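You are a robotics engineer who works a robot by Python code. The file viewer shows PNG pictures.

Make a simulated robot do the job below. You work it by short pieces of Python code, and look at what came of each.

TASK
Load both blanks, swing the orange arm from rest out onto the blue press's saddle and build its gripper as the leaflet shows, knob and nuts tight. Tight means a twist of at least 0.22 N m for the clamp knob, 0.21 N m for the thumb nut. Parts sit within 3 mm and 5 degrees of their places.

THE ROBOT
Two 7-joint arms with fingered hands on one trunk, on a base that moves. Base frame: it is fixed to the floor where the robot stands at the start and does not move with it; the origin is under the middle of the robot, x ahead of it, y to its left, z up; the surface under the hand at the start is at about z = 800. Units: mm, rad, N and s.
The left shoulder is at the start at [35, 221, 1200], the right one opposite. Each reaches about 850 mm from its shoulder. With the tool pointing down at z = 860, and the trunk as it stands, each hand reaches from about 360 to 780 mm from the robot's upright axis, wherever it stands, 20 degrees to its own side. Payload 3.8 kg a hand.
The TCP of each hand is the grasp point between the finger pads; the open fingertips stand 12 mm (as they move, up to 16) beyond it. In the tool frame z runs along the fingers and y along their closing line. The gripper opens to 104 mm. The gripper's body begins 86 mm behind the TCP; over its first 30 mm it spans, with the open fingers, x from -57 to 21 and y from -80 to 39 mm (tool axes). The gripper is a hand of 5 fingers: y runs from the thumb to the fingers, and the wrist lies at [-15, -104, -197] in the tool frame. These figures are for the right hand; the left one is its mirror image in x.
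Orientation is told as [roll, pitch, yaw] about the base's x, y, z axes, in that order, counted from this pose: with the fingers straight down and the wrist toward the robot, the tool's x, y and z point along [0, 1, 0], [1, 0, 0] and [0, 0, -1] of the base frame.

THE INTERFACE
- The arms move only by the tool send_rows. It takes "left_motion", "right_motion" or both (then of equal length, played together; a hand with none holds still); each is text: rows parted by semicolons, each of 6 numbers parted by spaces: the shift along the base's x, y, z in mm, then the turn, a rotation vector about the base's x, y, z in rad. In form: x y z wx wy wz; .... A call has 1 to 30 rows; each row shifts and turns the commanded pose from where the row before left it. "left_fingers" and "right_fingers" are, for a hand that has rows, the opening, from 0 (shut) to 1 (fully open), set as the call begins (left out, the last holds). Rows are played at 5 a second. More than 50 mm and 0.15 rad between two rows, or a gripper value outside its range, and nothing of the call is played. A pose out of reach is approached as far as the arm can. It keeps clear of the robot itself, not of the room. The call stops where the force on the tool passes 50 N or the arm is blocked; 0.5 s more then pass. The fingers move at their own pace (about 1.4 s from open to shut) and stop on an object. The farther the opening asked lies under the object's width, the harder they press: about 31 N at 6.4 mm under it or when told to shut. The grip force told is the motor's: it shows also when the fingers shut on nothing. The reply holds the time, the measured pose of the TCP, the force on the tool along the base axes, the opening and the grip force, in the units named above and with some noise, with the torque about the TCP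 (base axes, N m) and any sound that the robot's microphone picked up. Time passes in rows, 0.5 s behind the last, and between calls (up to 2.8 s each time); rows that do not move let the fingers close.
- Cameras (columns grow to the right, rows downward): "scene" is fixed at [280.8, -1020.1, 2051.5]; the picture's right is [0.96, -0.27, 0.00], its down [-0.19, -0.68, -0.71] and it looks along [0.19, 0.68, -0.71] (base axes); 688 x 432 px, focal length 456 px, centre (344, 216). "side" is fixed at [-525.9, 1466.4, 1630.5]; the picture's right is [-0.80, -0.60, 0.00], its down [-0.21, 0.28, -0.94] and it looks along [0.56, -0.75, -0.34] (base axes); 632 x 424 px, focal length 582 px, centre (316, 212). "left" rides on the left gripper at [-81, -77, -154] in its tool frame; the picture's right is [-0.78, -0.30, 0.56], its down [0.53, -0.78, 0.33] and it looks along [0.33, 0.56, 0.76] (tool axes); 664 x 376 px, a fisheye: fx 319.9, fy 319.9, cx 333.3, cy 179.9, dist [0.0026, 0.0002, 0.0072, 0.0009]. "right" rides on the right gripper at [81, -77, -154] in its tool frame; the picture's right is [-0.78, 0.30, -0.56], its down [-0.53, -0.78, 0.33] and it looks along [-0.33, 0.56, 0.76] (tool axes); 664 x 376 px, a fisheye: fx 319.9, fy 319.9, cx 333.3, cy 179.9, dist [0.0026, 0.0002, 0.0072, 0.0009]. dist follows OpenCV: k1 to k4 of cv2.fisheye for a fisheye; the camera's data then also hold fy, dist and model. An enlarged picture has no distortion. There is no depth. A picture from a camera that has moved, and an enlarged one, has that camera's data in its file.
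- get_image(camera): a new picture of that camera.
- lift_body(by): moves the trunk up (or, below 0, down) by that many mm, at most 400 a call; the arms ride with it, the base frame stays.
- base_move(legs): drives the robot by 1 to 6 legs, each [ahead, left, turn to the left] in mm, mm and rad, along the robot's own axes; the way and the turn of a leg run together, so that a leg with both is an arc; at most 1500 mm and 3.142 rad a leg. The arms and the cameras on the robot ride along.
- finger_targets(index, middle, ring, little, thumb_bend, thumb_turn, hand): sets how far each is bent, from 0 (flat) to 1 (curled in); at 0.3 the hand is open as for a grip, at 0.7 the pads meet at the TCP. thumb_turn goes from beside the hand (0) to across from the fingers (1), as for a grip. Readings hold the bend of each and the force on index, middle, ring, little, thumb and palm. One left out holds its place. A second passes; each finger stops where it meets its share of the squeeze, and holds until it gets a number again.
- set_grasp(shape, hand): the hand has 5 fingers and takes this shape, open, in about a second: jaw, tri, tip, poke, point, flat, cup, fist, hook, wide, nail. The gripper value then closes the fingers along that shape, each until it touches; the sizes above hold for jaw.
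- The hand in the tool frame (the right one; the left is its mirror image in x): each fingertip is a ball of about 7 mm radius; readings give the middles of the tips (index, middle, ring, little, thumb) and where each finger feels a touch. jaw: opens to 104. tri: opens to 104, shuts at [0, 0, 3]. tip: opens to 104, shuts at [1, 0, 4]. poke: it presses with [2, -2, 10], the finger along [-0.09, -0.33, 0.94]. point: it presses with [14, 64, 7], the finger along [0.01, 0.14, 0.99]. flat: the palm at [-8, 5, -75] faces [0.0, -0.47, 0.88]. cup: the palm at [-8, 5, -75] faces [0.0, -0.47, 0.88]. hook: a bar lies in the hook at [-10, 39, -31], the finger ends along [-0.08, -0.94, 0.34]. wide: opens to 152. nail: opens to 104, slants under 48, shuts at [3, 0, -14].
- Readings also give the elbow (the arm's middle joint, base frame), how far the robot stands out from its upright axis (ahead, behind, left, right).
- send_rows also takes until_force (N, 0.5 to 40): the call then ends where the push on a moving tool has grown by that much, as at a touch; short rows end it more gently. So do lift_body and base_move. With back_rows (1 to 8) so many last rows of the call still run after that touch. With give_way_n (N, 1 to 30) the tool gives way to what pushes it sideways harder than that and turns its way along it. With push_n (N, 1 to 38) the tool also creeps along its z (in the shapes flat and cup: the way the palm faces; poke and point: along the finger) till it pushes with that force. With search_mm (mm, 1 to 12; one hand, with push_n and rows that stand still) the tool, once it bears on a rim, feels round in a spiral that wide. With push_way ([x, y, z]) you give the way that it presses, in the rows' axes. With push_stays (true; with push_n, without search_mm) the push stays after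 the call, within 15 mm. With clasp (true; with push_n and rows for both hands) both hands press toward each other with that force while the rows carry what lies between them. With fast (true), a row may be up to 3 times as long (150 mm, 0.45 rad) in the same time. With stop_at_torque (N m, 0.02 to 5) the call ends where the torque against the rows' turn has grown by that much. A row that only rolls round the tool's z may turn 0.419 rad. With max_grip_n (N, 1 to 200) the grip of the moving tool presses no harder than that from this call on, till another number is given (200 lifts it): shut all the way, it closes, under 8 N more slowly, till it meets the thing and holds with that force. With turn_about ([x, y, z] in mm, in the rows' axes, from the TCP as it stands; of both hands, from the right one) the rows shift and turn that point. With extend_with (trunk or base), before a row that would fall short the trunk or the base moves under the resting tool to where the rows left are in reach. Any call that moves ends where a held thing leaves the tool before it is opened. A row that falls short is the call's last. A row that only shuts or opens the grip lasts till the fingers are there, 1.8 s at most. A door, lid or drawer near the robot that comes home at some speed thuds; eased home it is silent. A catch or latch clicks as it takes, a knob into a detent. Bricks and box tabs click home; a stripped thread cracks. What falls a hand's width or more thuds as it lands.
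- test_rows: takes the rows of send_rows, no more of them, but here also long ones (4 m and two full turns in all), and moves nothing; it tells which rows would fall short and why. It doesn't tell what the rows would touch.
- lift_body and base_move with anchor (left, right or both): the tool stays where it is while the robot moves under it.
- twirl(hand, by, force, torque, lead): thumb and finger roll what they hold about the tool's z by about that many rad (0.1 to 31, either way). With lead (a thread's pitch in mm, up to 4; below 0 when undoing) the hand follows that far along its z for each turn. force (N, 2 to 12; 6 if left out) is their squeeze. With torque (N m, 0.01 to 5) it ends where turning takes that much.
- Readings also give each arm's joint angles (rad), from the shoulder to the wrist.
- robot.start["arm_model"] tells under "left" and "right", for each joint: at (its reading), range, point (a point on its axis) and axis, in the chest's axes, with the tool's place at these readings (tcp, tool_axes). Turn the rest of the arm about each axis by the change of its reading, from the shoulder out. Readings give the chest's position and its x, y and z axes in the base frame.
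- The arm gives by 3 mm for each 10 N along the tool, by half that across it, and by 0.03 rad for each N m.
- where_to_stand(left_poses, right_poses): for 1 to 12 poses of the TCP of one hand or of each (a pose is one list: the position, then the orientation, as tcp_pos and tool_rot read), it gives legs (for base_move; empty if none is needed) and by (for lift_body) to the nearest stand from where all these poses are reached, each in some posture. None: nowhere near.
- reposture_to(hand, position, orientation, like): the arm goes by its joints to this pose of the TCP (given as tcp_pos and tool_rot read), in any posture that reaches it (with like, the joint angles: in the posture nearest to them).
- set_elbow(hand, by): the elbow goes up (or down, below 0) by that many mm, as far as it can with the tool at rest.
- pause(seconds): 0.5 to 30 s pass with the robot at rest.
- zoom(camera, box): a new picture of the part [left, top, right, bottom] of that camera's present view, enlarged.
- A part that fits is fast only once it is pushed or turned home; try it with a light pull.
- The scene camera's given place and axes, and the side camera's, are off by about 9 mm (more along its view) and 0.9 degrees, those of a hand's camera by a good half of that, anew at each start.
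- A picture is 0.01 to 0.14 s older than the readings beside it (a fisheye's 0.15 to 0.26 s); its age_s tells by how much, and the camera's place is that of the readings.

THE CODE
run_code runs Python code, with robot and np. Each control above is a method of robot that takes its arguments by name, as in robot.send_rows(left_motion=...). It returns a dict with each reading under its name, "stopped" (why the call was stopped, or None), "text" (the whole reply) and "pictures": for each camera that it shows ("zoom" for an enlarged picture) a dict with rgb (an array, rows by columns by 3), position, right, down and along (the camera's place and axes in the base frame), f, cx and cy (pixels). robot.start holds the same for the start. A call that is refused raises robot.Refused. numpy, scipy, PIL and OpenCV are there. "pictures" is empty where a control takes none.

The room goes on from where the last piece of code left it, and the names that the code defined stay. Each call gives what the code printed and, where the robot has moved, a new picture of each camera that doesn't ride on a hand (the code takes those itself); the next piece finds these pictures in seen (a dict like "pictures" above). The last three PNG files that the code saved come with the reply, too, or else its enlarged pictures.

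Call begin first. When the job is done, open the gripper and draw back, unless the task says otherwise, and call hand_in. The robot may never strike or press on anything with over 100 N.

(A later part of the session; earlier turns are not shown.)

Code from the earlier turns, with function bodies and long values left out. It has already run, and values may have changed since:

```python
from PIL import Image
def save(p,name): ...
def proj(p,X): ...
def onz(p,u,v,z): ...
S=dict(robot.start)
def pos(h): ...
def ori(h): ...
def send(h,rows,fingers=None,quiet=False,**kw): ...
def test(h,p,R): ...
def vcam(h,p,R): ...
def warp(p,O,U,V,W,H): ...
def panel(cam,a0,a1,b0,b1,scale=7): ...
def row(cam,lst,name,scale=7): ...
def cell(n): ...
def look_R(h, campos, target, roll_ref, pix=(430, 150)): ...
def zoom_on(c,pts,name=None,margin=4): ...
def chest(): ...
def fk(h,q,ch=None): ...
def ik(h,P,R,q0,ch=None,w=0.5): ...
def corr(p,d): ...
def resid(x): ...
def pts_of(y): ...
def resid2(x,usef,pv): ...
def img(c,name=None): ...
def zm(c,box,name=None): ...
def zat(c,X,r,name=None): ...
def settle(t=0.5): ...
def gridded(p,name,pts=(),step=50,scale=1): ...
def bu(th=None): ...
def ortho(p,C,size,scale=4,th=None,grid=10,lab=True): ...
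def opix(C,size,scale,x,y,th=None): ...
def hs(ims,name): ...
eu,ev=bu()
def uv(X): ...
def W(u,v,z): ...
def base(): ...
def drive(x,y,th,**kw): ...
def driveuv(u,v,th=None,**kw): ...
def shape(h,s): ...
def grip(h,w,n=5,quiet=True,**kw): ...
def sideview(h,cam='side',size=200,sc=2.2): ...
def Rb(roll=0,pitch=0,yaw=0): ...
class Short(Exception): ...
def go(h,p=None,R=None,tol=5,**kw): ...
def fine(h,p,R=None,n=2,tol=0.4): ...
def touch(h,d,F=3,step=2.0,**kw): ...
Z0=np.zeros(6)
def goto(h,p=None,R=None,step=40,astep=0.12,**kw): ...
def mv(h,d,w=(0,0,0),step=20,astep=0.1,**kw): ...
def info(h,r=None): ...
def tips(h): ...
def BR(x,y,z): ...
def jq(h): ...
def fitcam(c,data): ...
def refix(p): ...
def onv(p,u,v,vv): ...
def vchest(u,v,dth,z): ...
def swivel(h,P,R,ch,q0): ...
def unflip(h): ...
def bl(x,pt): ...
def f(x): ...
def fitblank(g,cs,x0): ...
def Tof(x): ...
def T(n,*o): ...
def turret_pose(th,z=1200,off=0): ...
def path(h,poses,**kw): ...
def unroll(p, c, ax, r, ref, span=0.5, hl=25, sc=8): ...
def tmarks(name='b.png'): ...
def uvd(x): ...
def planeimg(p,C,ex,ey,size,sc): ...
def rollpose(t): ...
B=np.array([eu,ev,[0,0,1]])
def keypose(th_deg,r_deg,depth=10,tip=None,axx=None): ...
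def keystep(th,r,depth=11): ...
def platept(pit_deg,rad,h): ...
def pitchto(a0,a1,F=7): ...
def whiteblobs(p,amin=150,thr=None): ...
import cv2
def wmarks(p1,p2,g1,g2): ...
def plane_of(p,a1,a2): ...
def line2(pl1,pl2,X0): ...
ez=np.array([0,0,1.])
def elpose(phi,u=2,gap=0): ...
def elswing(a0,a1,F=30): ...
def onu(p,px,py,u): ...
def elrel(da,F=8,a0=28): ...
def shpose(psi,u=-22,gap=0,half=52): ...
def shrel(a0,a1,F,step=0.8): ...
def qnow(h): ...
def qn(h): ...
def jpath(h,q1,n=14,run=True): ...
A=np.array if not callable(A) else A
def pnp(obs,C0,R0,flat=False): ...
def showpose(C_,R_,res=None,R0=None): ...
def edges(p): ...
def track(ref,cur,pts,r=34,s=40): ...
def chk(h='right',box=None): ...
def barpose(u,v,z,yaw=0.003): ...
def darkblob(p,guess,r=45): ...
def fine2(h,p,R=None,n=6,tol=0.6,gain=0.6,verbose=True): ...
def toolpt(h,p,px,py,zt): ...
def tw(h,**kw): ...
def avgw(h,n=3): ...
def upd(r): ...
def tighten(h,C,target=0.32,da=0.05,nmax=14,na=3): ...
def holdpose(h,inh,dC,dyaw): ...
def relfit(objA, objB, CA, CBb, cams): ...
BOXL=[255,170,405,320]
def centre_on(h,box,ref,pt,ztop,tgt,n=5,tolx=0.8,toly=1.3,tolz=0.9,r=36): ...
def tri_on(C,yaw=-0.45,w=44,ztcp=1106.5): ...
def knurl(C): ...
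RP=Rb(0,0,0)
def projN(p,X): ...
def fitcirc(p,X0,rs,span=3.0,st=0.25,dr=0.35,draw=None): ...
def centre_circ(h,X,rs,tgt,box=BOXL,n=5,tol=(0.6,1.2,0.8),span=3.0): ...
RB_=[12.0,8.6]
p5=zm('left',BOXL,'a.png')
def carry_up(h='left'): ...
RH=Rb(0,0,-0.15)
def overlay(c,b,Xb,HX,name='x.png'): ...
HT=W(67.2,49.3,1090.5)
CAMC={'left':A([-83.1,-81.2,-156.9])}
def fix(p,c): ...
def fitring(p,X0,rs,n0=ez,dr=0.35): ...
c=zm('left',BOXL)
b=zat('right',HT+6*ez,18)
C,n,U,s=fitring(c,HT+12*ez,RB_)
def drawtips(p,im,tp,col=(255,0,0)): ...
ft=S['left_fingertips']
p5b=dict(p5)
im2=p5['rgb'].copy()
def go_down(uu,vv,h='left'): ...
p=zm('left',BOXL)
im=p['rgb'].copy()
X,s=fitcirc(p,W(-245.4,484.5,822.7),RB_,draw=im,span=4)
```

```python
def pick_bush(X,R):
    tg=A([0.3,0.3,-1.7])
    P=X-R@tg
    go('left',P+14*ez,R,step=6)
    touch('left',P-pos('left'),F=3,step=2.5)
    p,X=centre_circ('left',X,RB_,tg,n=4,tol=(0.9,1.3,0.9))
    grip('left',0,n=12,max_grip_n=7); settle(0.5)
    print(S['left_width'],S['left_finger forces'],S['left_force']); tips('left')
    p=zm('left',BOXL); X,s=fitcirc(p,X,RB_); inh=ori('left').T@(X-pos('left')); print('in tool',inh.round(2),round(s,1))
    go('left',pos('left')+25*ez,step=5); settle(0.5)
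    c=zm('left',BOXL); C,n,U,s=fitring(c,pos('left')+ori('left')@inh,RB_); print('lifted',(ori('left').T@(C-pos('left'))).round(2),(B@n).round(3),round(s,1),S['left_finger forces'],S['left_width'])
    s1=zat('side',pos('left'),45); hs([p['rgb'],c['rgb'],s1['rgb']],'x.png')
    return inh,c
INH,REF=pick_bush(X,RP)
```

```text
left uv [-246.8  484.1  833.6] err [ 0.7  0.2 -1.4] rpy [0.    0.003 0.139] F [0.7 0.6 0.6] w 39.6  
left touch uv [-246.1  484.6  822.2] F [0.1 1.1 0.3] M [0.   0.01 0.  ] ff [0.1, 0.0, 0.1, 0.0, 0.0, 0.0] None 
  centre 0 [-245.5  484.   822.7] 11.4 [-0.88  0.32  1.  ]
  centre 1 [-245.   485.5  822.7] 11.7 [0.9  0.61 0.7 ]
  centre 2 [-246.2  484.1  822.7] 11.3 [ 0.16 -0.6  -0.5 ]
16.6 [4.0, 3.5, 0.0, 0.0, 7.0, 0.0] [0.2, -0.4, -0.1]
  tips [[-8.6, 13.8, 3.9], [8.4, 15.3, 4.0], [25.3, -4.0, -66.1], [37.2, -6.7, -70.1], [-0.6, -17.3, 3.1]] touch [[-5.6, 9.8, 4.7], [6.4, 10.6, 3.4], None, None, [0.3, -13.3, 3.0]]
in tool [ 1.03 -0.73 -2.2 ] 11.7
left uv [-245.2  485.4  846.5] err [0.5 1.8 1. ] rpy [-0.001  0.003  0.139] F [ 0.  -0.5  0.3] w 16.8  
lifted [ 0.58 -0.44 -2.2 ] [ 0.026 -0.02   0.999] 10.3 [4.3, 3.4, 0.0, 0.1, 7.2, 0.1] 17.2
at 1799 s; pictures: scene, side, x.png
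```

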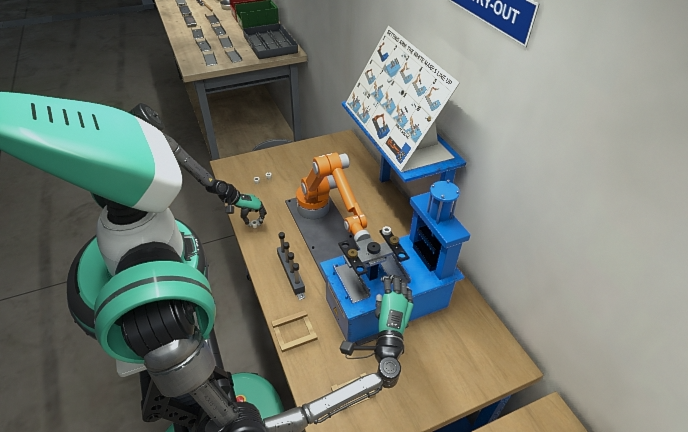

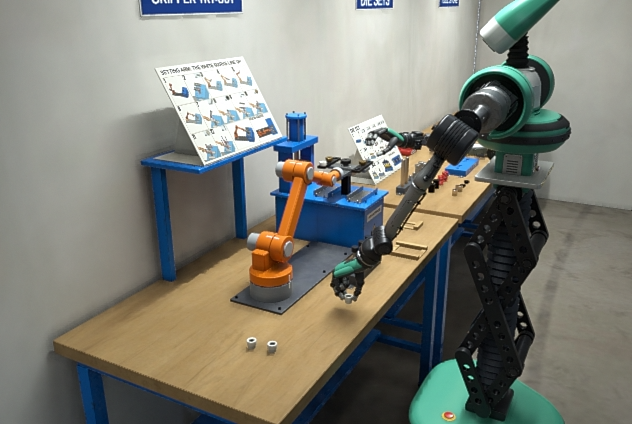

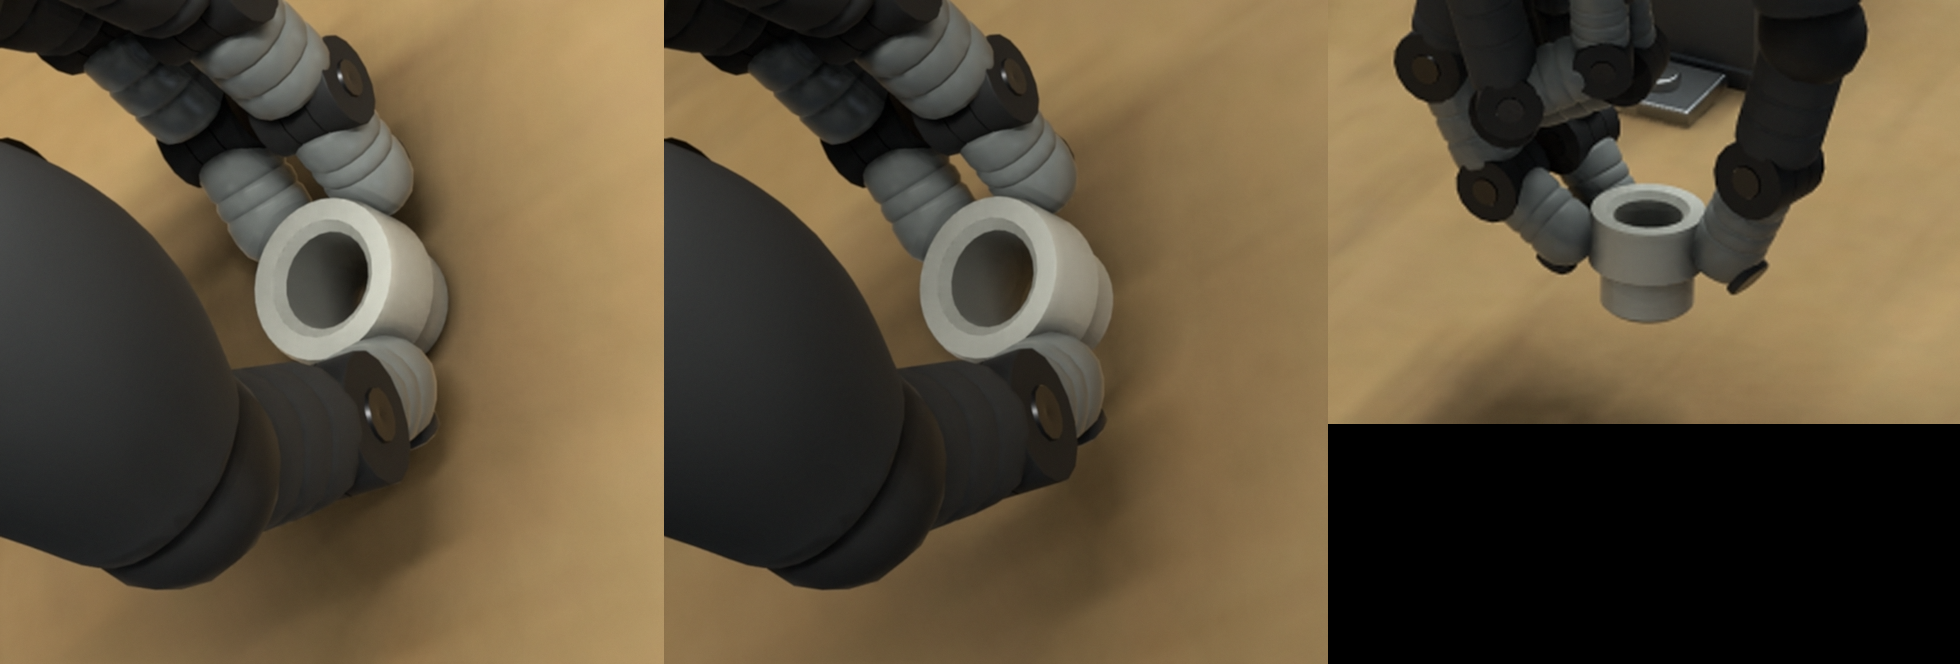

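```python
carry_up()
go('left',W(-60,20,1150),RH,step=12)
H2=W(66.5,-47,1090.5)
go('left',H2+42*ez,RH,step=12); settle(0.7)
def meas(H,inh,zr=36,ring=True):
    c=zm('left',BOXL); b=zat('right',H+10*ez,zr)
    C,n,U,s=fitring(c,pos('left')+ori('left')@inh,RB_)
    Xb,s2=fitcirc(c,pos('left')+ori('left')@inh,RB_)
    X,sh=fitcirc(c,H,[10.5])
    print('bush',uv(Xb).round(1),'in tool',(ori('left').T@(Xb-pos('left'))).round(1),'n',(B@n).round(3),'hole',uv(X).round(1),round(sh,1),'diff',(B@(X-Xb)).round(1),S['left_finger forces'],S['left_width'])
    overlay(c,b,Xb,X); return Xb,X,c,b
Xb,X,c,b=meas(H2,INH)
```

```text
left uv [-246.6  483.2  999.5] err [-1.1 -2.3 -0.5] rpy [0.    0.001 0.139] F [-0.1  0.2 -0.3] w 17.2  
left uv [-179.3  187.  1044.3] err [ 0.5  2.1 -0.7] rpy [ 0.002 -0.002  0.141] F [-0.3 -0.2 -0.2] w 15.9  
left uv [-149.  109. 1141.] err [ 1.2 -0.9  1. ] rpy [ 0.002 -0.002  0.141] F [-0.4  0.2 -0.2] w 16.1  
left uv [ -61.5   21.2 1149.9] err [-1.7  1.  -0.1] rpy [-0.001 -0.001 -0.011] F [ 0.3  0.6 -1.2] w 17.2  
left uv [  66.9  -48.  1132.1] err [ 0.5 -0.9 -0.4] rpy [ 0.     0.001 -0.011] F [-0.4 -0.4 -0.3] w 16.8  
bush [  67.2  -47.1 1134.2] in tool [ 1.   0.3 -2.2] n [0.049 0.008 0.999] hole [  66.7  -44.  1090.5] 8.3 diff [ -0.5   3.1 -43.7] [1.0, 4.3, 0.0, 0.1, 5.2, 0.0] 15.8
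at 1817 s; pictures: scene, side, x.png
```

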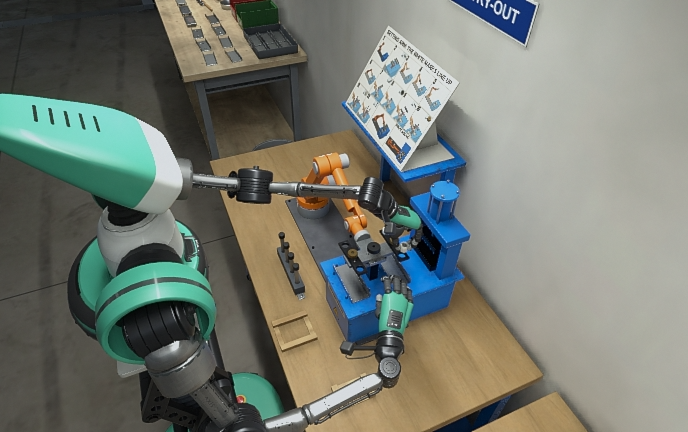

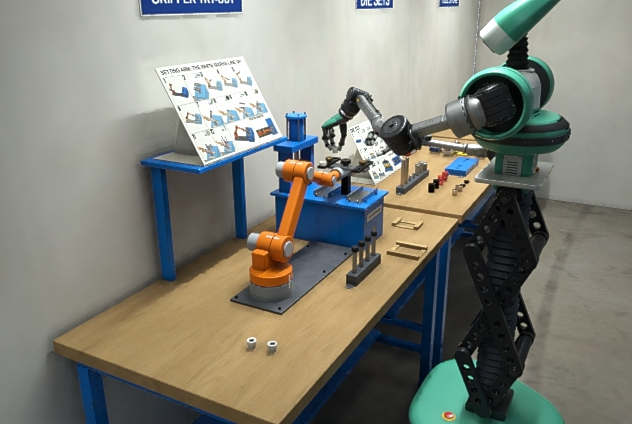

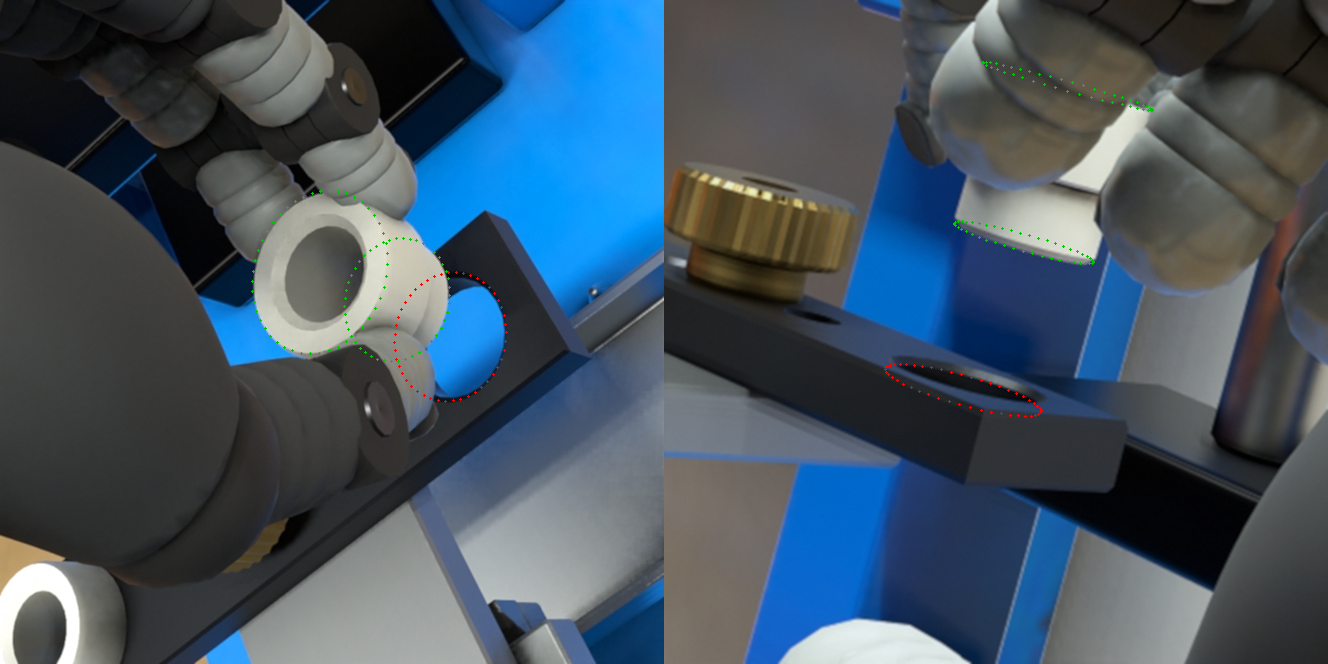

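```python
X,s=fitcirc(c,W(66.5,-45,1092),[10.5]); print(uv(X),s); T('hole',(c,*proj(c,X)),(b,303,380))
H2=X.copy()
P=pos('left')+(H2+25.5*ez-Xb)
go('left',P,RH,step=4); fine2('left',P,RH); settle(0.7)
Xb,X,c,b=meas(H2,INH)
```

```text
[  66.075  -44.435 1092.   ] 7.981228053333471
hole [  66.1  -44.5 1092.1] [0.1, 0.1]
left uv [  66.   -45.5 1116.8] err [0.4 0.  1.5] rpy [ 0.     0.001 -0.011] F [-0.8 -0.4 -0.5] w 15.7  
left fine2 5 uv [  66.   -45.5 1115.3] err [ 0.4 -0.  -0. ] [ 0.     0.001 -0.001]
bush [  65.6  -45.3 1117.7] in tool [ 0.3 -0.5 -2.2] n [ 0.013 -0.021  1.   ] hole [  66.6  -44.5 1092. ] 7.9 diff [  1.    0.8 -25.7] [0.8, 4.1, 0.1, 0.0, 4.6, 0.1] 16.0
at 1824 s; pictures: scene, side, x.png
```

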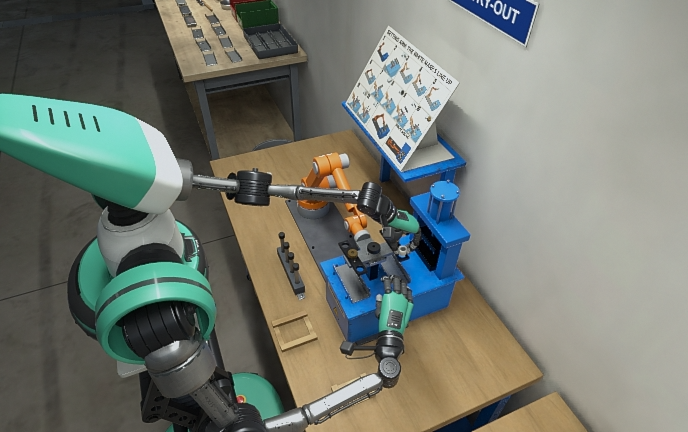

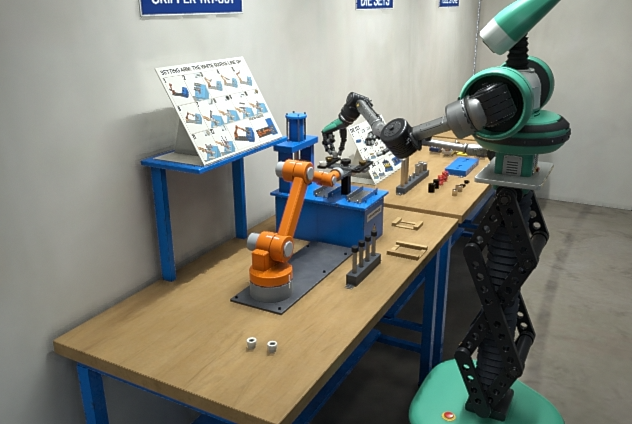

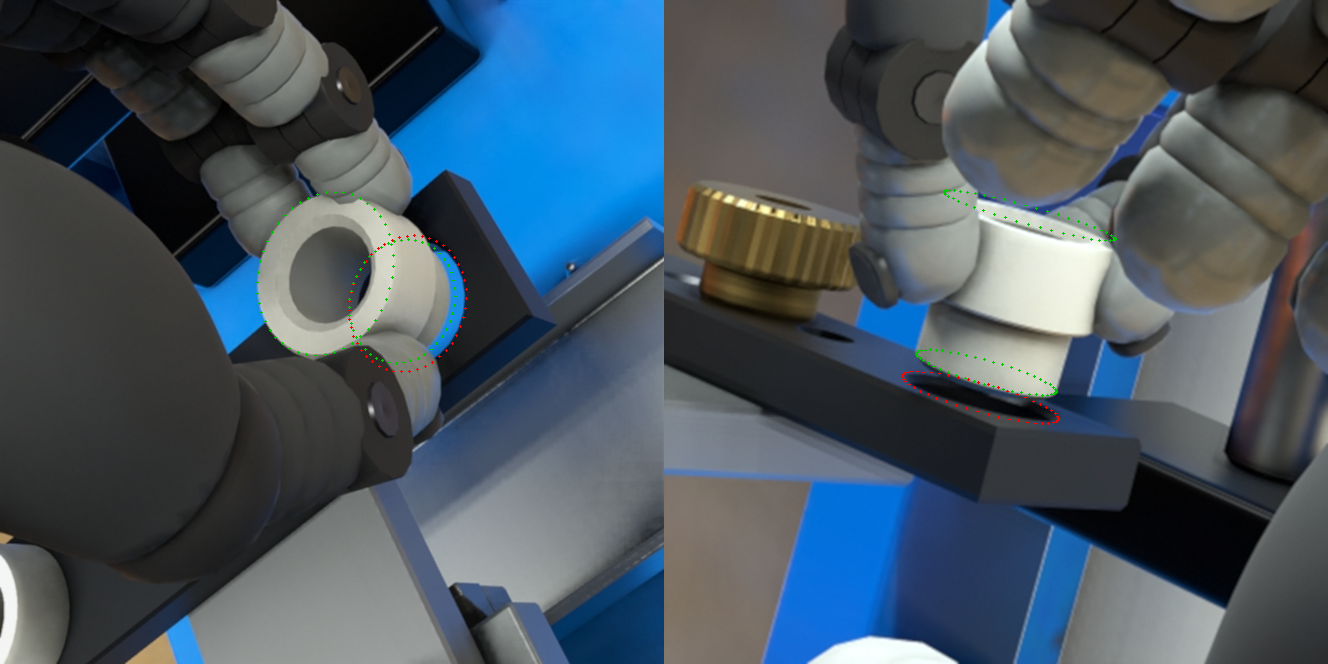

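```python
send('left',[np.r_[0.4*eu+0.3*ev-0.8*ez,0,0,0]]*2+[Z0],quiet=True)
r=touch('left',-10.5*ez,F=1.8,step=0.7)
settle(0.5); c=zm('left',BOXL); b=zat('right',H2+10*ez,36); print(uv(pos('left')),avgw('left',2),S['left_width']); hs([c['rgb'],b['rgb']],'x.png')
```

```text
left touch uv [  67.3  -45.5 1110.7] F [-0.5 -0.8  1. ] M [0.01 0.03 0.01] ff [1.1, 3.0, 0.0, 0.1, 4.5, 0.1] stopped in row 8 (left hand): the force on the tool changed by as much as was asked; the commanded pose now lies on the row's line, as far along as the tool got stopped in row 8 (left hand): the force on the tool changed by as much as was asked; the commanded pose now lies on the row's line, as far along as the tool got
[  67.445  -45.254 1110.9  ] (array([-1.4 , -1.3 ,  1.25]), array([-0.01 ,  0.   ,  0.025])) 16.0
at 1828 s; pictures: scene, side, x.png
```

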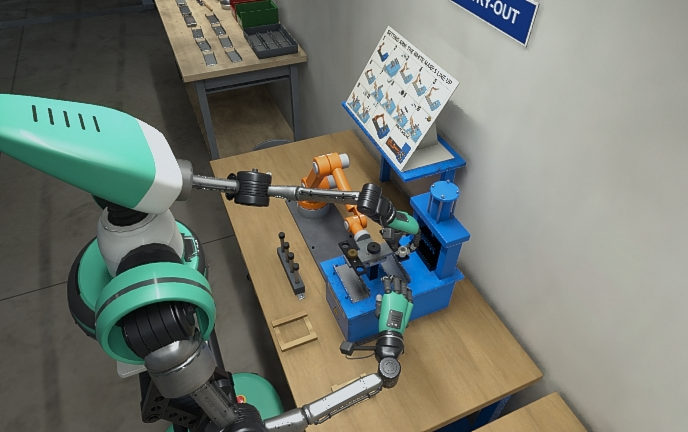

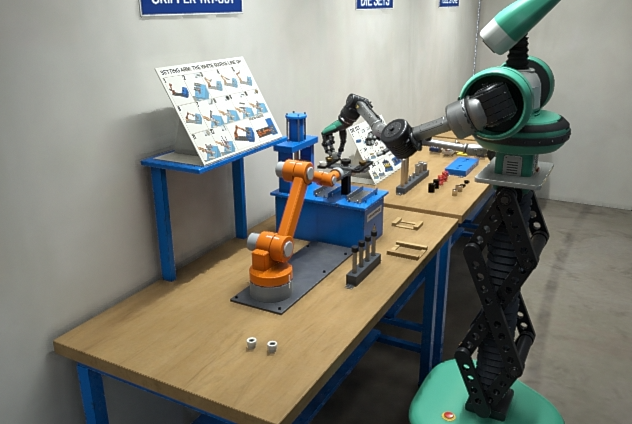

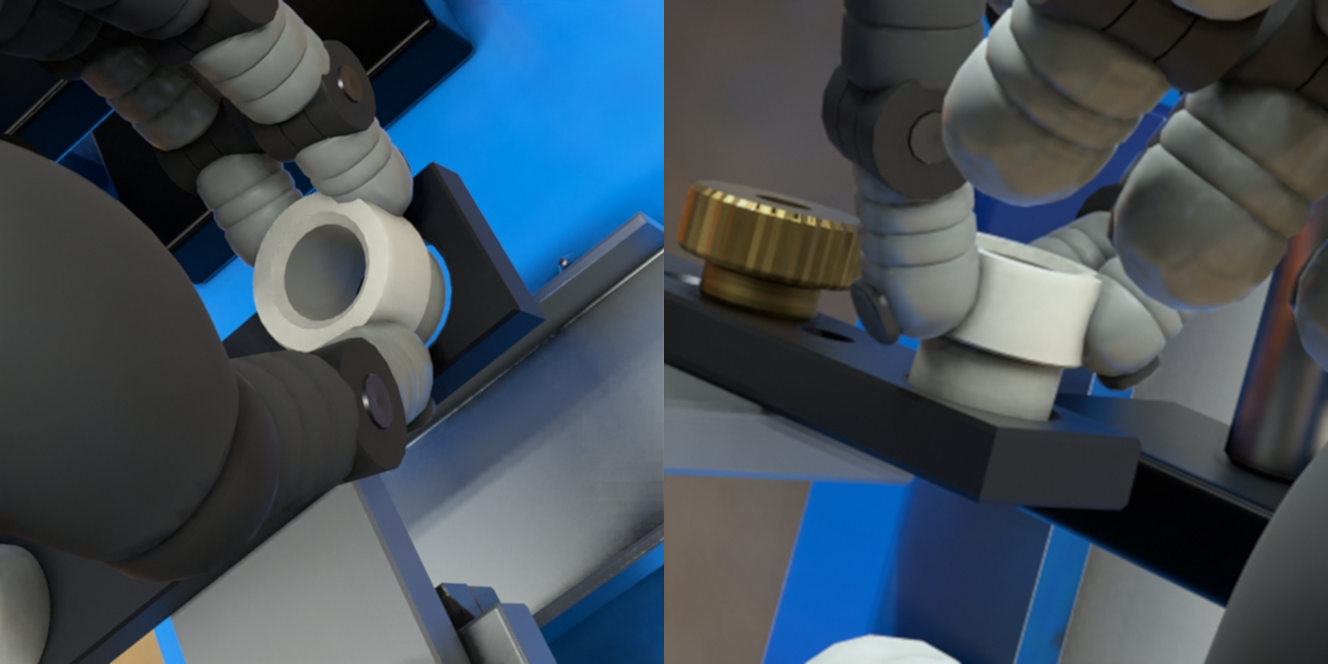

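```python
send('left',[np.r_[-0.5*eu-0.4*ev,0,0,0]]*2+[Z0],quiet=True); print(uv(pos('left')),S['left_force'])
r=touch('left',-8.0*ez,F=2.2,step=0.7)
settle(0.5); c=zm('left',BOXL); b=zat('right',H2+10*ez,36); print(uv(pos('left')),avgw('left',2),S['left_width']); hs([c['rgb'],b['rgb']],'x.png')
```

```text
[  67.262  -45.834 1110.8  ] [0.3, -0.9, 0.2]
left touch uv [  66.4  -47.2 1105.9] F [-0.3 -0.6  0.9] M [ 0.02  0.01 -0.02] ff [2.8, 3.5, 0.1, 0.0, 5.1, 0.0] stopped in row 12 (left hand): the force on the tool changed by as much as was asked; the commanded pose now lies on the row's line, as far along as the tool got stopped in row 12 (left hand): the force on the tool changed by as much as was asked; the commanded pose now lies on the row's line, as far along as the tool got
[  66.36   -47.222 1106.1  ] (array([-0.85, -0.8 , -0.1 ]), array([ 0.005,  0.01 , -0.01 ])) 11.0
at 1833 s; pictures: scene, side, x.png
```

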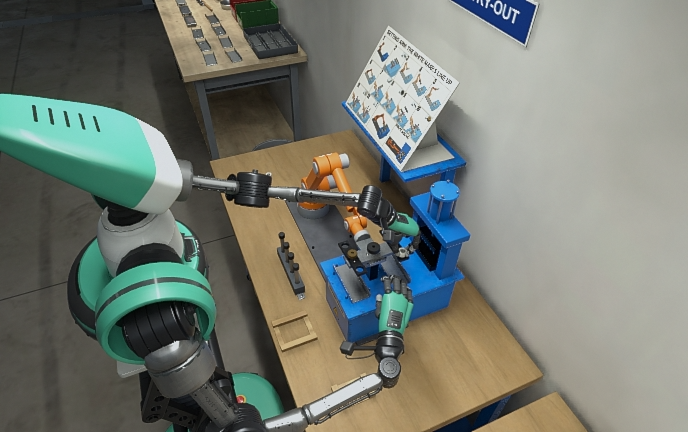

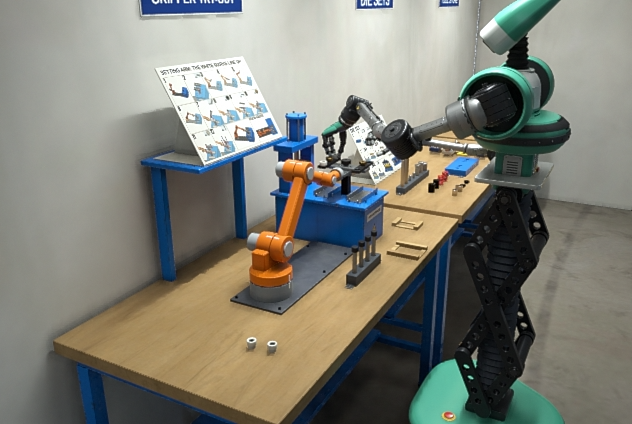

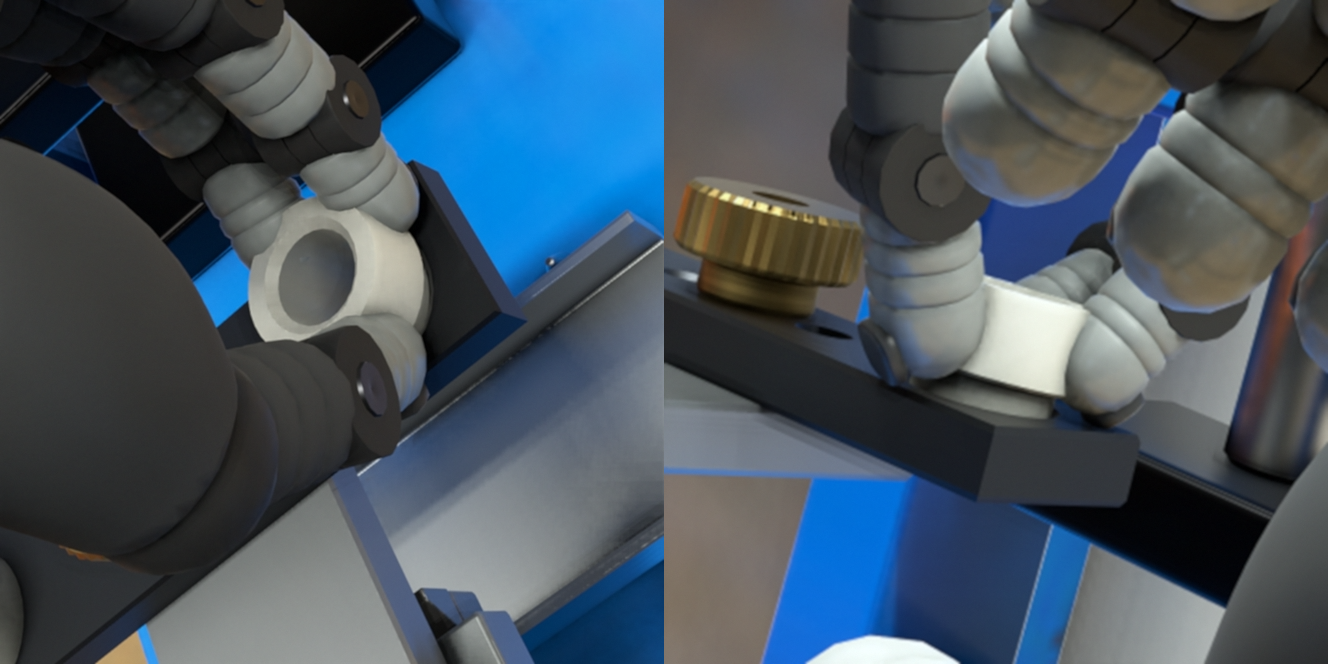

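```python
def release_check(H):
    grip('left',38,n=5,max_grip_n=6); settle(0.5)
    go('left',pos('left')+25*ez,step=5); settle(0.7)
    c=zm('left',BOXL); b=zat('right',H+6*ez,30)
    C,n,U,s=fitring(c,H+12*ez,RB_); print(uv(C).round(1),(B@n).round(3),s)
    s1=zat('side',H+6*ez,45); hs([c['rgb'],b['rgb'],s1['rgb']],'x.png')
release_check(H2)
```

```text
left uv [  67.5  -47.  1130.5] err [ 1.5  0.  -0.8] rpy [ 0.     0.    -0.011] F [ 0.5 -0.2  0.1] w 37.5  
[  66.9  -44.7 1104. ] [-0.007  0.018  1.   ] 11.156062942240059
at 1838 s; pictures: scene, side, x.png
```

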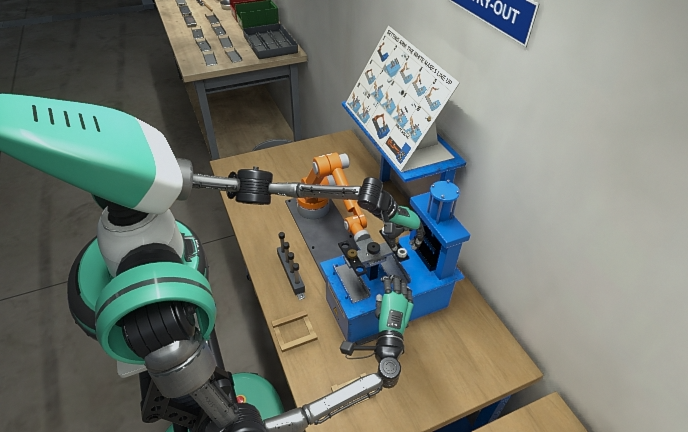

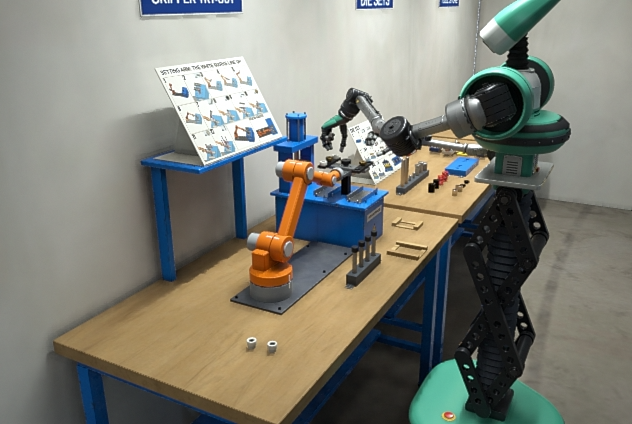

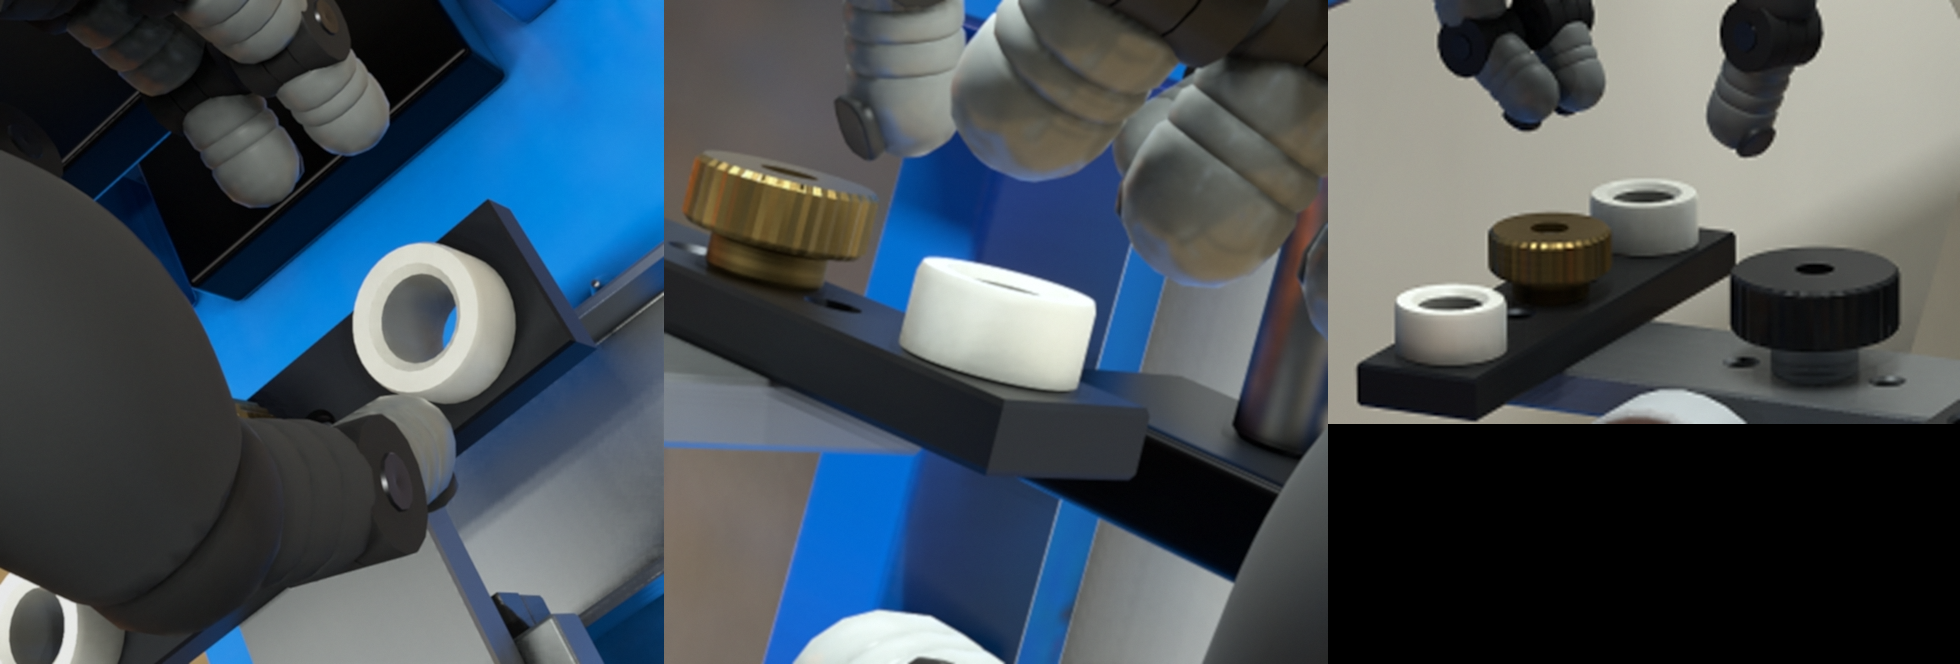

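```python
ROBS=(pos('right').copy(),ori('right').copy()); QOBS=list(S['right_joints']) if 'right_joints' in S else None
print([k for k in S if k.startswith('right')])
go_down(-215,400)
go('right',W(-130,-200,1120),step=25)
go('right',W(-200,-300,1070),Rb(0,-0.35,0.3),step=25)
print(uv(pos('right')))
```

```text
['right_tcp_pos', 'right_tool_rot', 'right_force', 'right_moment', 'right_width', 'right_grasp_force', 'right_shape', 'right_bend', 'right_finger forces', 'right_fingertips', 'right_joint angles', 'right_elbow', "right joints allow a turn about the tool's z of", 'right hand out of reach, approached as far as the arm can', 'right_mean force']
left uv [  66.9  -46.4 1155.2] err [-0.6  0.4  0.2] rpy [ 0.     0.001 -0.011] F [ 0.6  0.  -0.1] w 37.5  
left uv [ -60.7   49.2 1161.1] err [-0.6 -0.9  1.1] rpy [0.002 0.002 0.14 ] F [-0.3  0.8 -0.7] w 37.5  
left uv [-149.   110.4 1138.8] err [ 1.   0.5 -1.2] rpy [ 0.001 -0.002  0.141] F [0.4 0.  0.8] w 37.5  
left uv [-181.1  183.6 1044.7] err [-0.8 -1.6 -0.3] rpy [ 0.001 -0.002  0.141] F [-0.7  0.2  0. ] w 37.5  
left uv [-213.9  403.4  998.4] err [ 0.6  3.5 -1.6] rpy [-0.001  0.005  0.14 ] F [ 0.3  0.1 -0.2] w 37.5  
right uv [-129.  -200.8 1120.5] err [ 1.1 -0.6  0.5] rpy [ 0.588 -0.988  0.731] F [-0.6  0.   0.7] w 34.0  
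right uv [-198.8 -297.6 1069.3] err [ 0.9  2.6 -0.7] rpy [-0.005 -0.351  0.44 ] F [-0.7 -0.2  0.5] w 34.0  
[-198.769 -297.575 1069.3  ]
at 1850 s; pictures: scene, side
```

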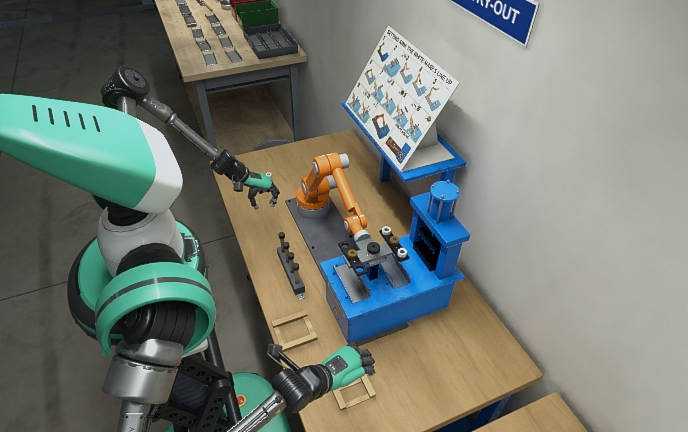

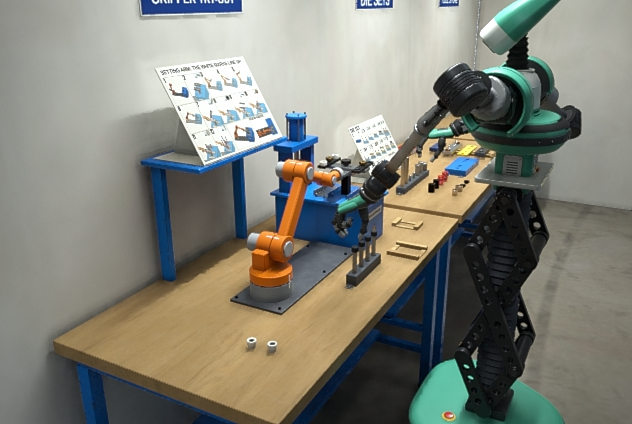

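```python
driveuv(-572,380); print(uv(pos('left')),uv(pos('right')))
RQ=Rb(0,0,0.8)
go('left',W(-175,750,930),RQ,step=30)
go('left',W(-166,760,852),RQ,step=20); settle(0.7)
p=zm('left',BOXL); im=p['rgb'].copy(); X,s=fitcirc(p,W(-166,760,822.7),RB_,draw=im,span=7,st=0.35); print(uv(X),s); Image.fromarray(im).save('a.png'); p_=img('left','b.png')
```

```text
base [-15.     77.9     0.142] uv [-573.062  376.551    0.   ]  None
[-231.234  787.775  998.6  ] [-221.096   87.913 1070.4  ]
left uv [-175.7  749.3  930.6] err [-0.6 -0.7  0.6] rpy [0.001 0.005 0.937] F [-0.1 -0.9 -0.6] w 37.5  
left uv [-166.7  759.4  850.7] err [-0.6 -0.7 -1.3] rpy [0.004 0.    0.943] F [ 0.3 -0.7 -1. ] w 37.5  
[-163.876  762.528  822.7  ] 10.403659443559562
at 1857 s; pictures: scene, side, a.png, b.png
```

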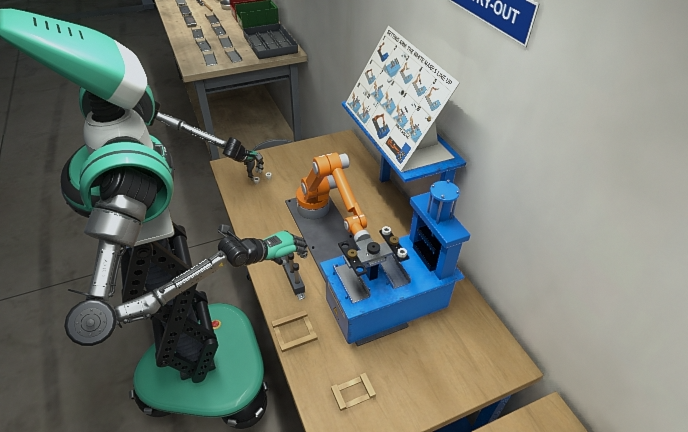

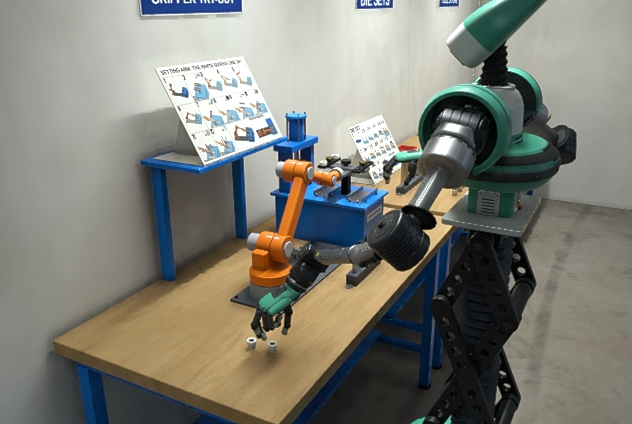

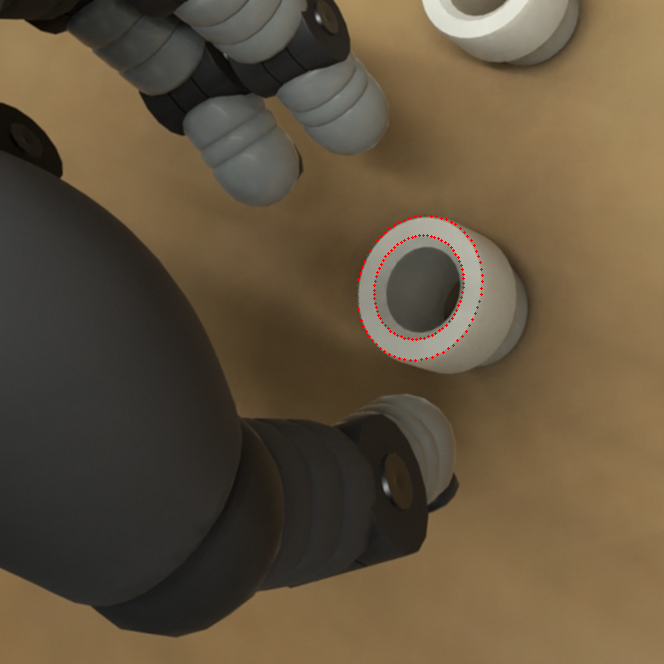

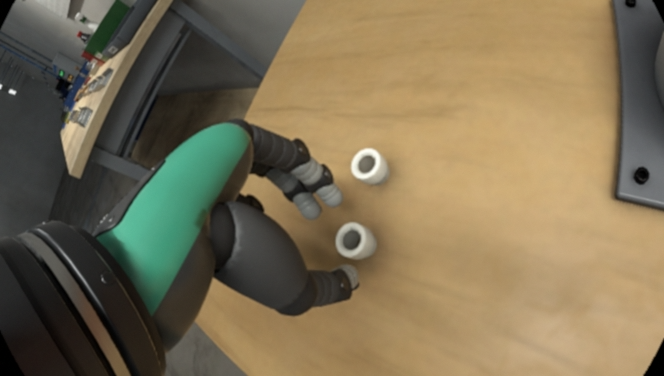

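```python
print('b4',uv(onz(p_,367,163,822.7)))
B4=onz(p_,367,163,822.7)
INH,REF=pick_bush(X,RQ)
```

```text
b4 [-108.604  772.35   822.7  ]
left uv [-162.8  762.1  837. ] err [1.1 0.1 2. ] rpy [-0.004 -0.005  0.935] F [ 0.1  0.6 -0.8] w 37.5  
left touch uv [-164.2  763.4  821.3] F [-0.5  0.5  0.3] M [ 0.    0.02 -0.02] ff [0.0, 0.0, 0.0, 0.0, 0.0, 0.1] None 
  centre 0 [-165.5  763.8  822.7] 9.2 [ 1.05 -1.04  0.49]
  centre 1 [-164.4  762.6  822.7] 9.4 [-0.19  0.24 -0.3 ]
18.6 [3.5, 3.0, 0.1, 0.0, 6.1, 0.0] [-1.1, -1.1, -0.2]
  tips [[-8.1, 12.7, 4.9], [8.7, 16.9, 3.4], [24.9, -5.4, -65.2], [35.9, -6.9, -71.1], [0.0, -17.7, 3.4]] touch [[-5.9, 8.8, 3.8], [6.4, 11.8, 3.5], None, None, [1.9, -12.1, 2.7]]
in tool [ 2.37 -0.19 -2.11] 9.1
left uv [-164.5  762.   845.8] err [ 0.2 -0.1  0.2] rpy [-0.003 -0.005  0.935] F [-0.1 -0.8  0.2] w 18.6  
lifted [ 2.81 -0.12 -2.11] [0.04  0.031 0.999] 8.6 [3.5, 3.0, 0.1, 0.0, 6.0, 0.0] 18.6
at 1867 s; pictures: scene, side, x.png
```

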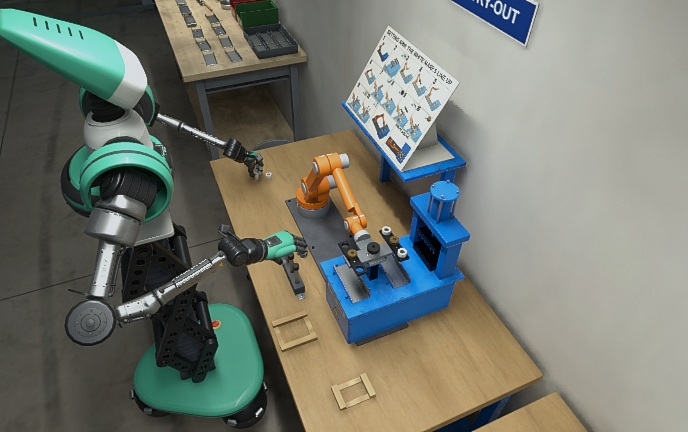

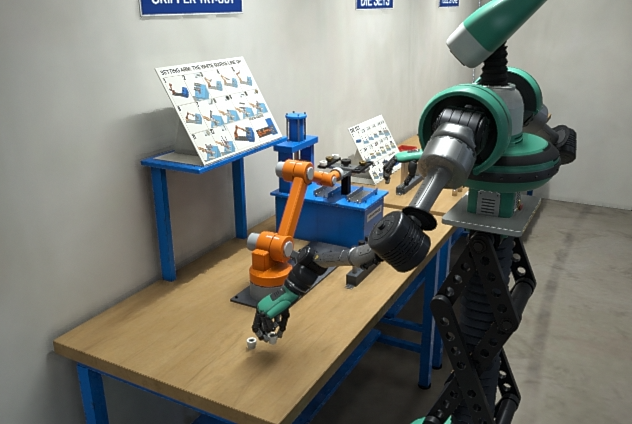

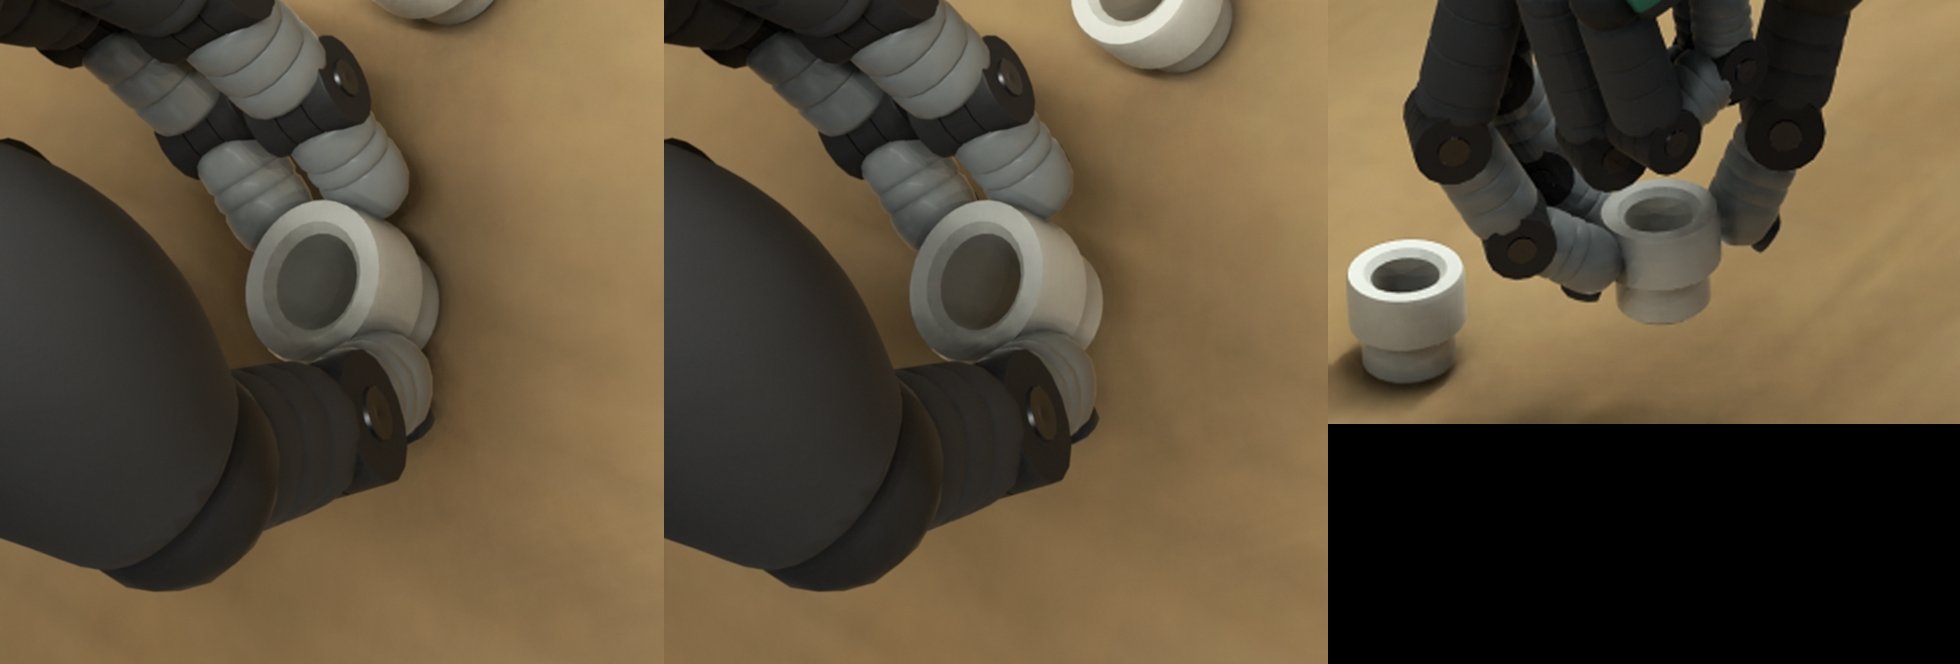

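```python
HP=[(320,281),(280,245)]
go('left',W(-175,765,930),RQ,step=12)
go('left',W(-230,788,1000),RP,step=12); settle(0.5); c,e=chk('left',BOXL)
driveuv(-552,-8); settle(0.5); c,e=chk('left',BOXL); print(uv(pos('left')),uv(pos('right')))
save(c,'a.png')
```

```text
left uv [-174.9  764.5  928.4] err [ 0.1 -0.5 -1.6] rpy [-0.002  0.001  0.94 ] F [-0.4 -0.1 -0.3] w 18.6  
left uv [-232.4  788.4 1000.1] err [-2.4  0.1  0.1] rpy [ 0.001 -0.002  0.142] F [0.7 0.2 0.1] w 18.5  
   shift [(3, -4, 0.94), (3, -4, 0.8)] ff [1.3, 3.9, 0.0, 0.0, 4.9, 0.0] w 18.1
base [  63.8   -298.9      0.143] uv [-547.613   -7.558    0.   ]  None
   shift [(-1, -4, 0.97), (0, -5, 0.78)] ff [1.0, 3.5, 0.0, 0.0, 3.8, 0.0] w 19.4
[-215.44   408.964 1000.   ] [-197.973 -292.637 1070.6  ]
at 1876 s; pictures: scene, side, a.png
```

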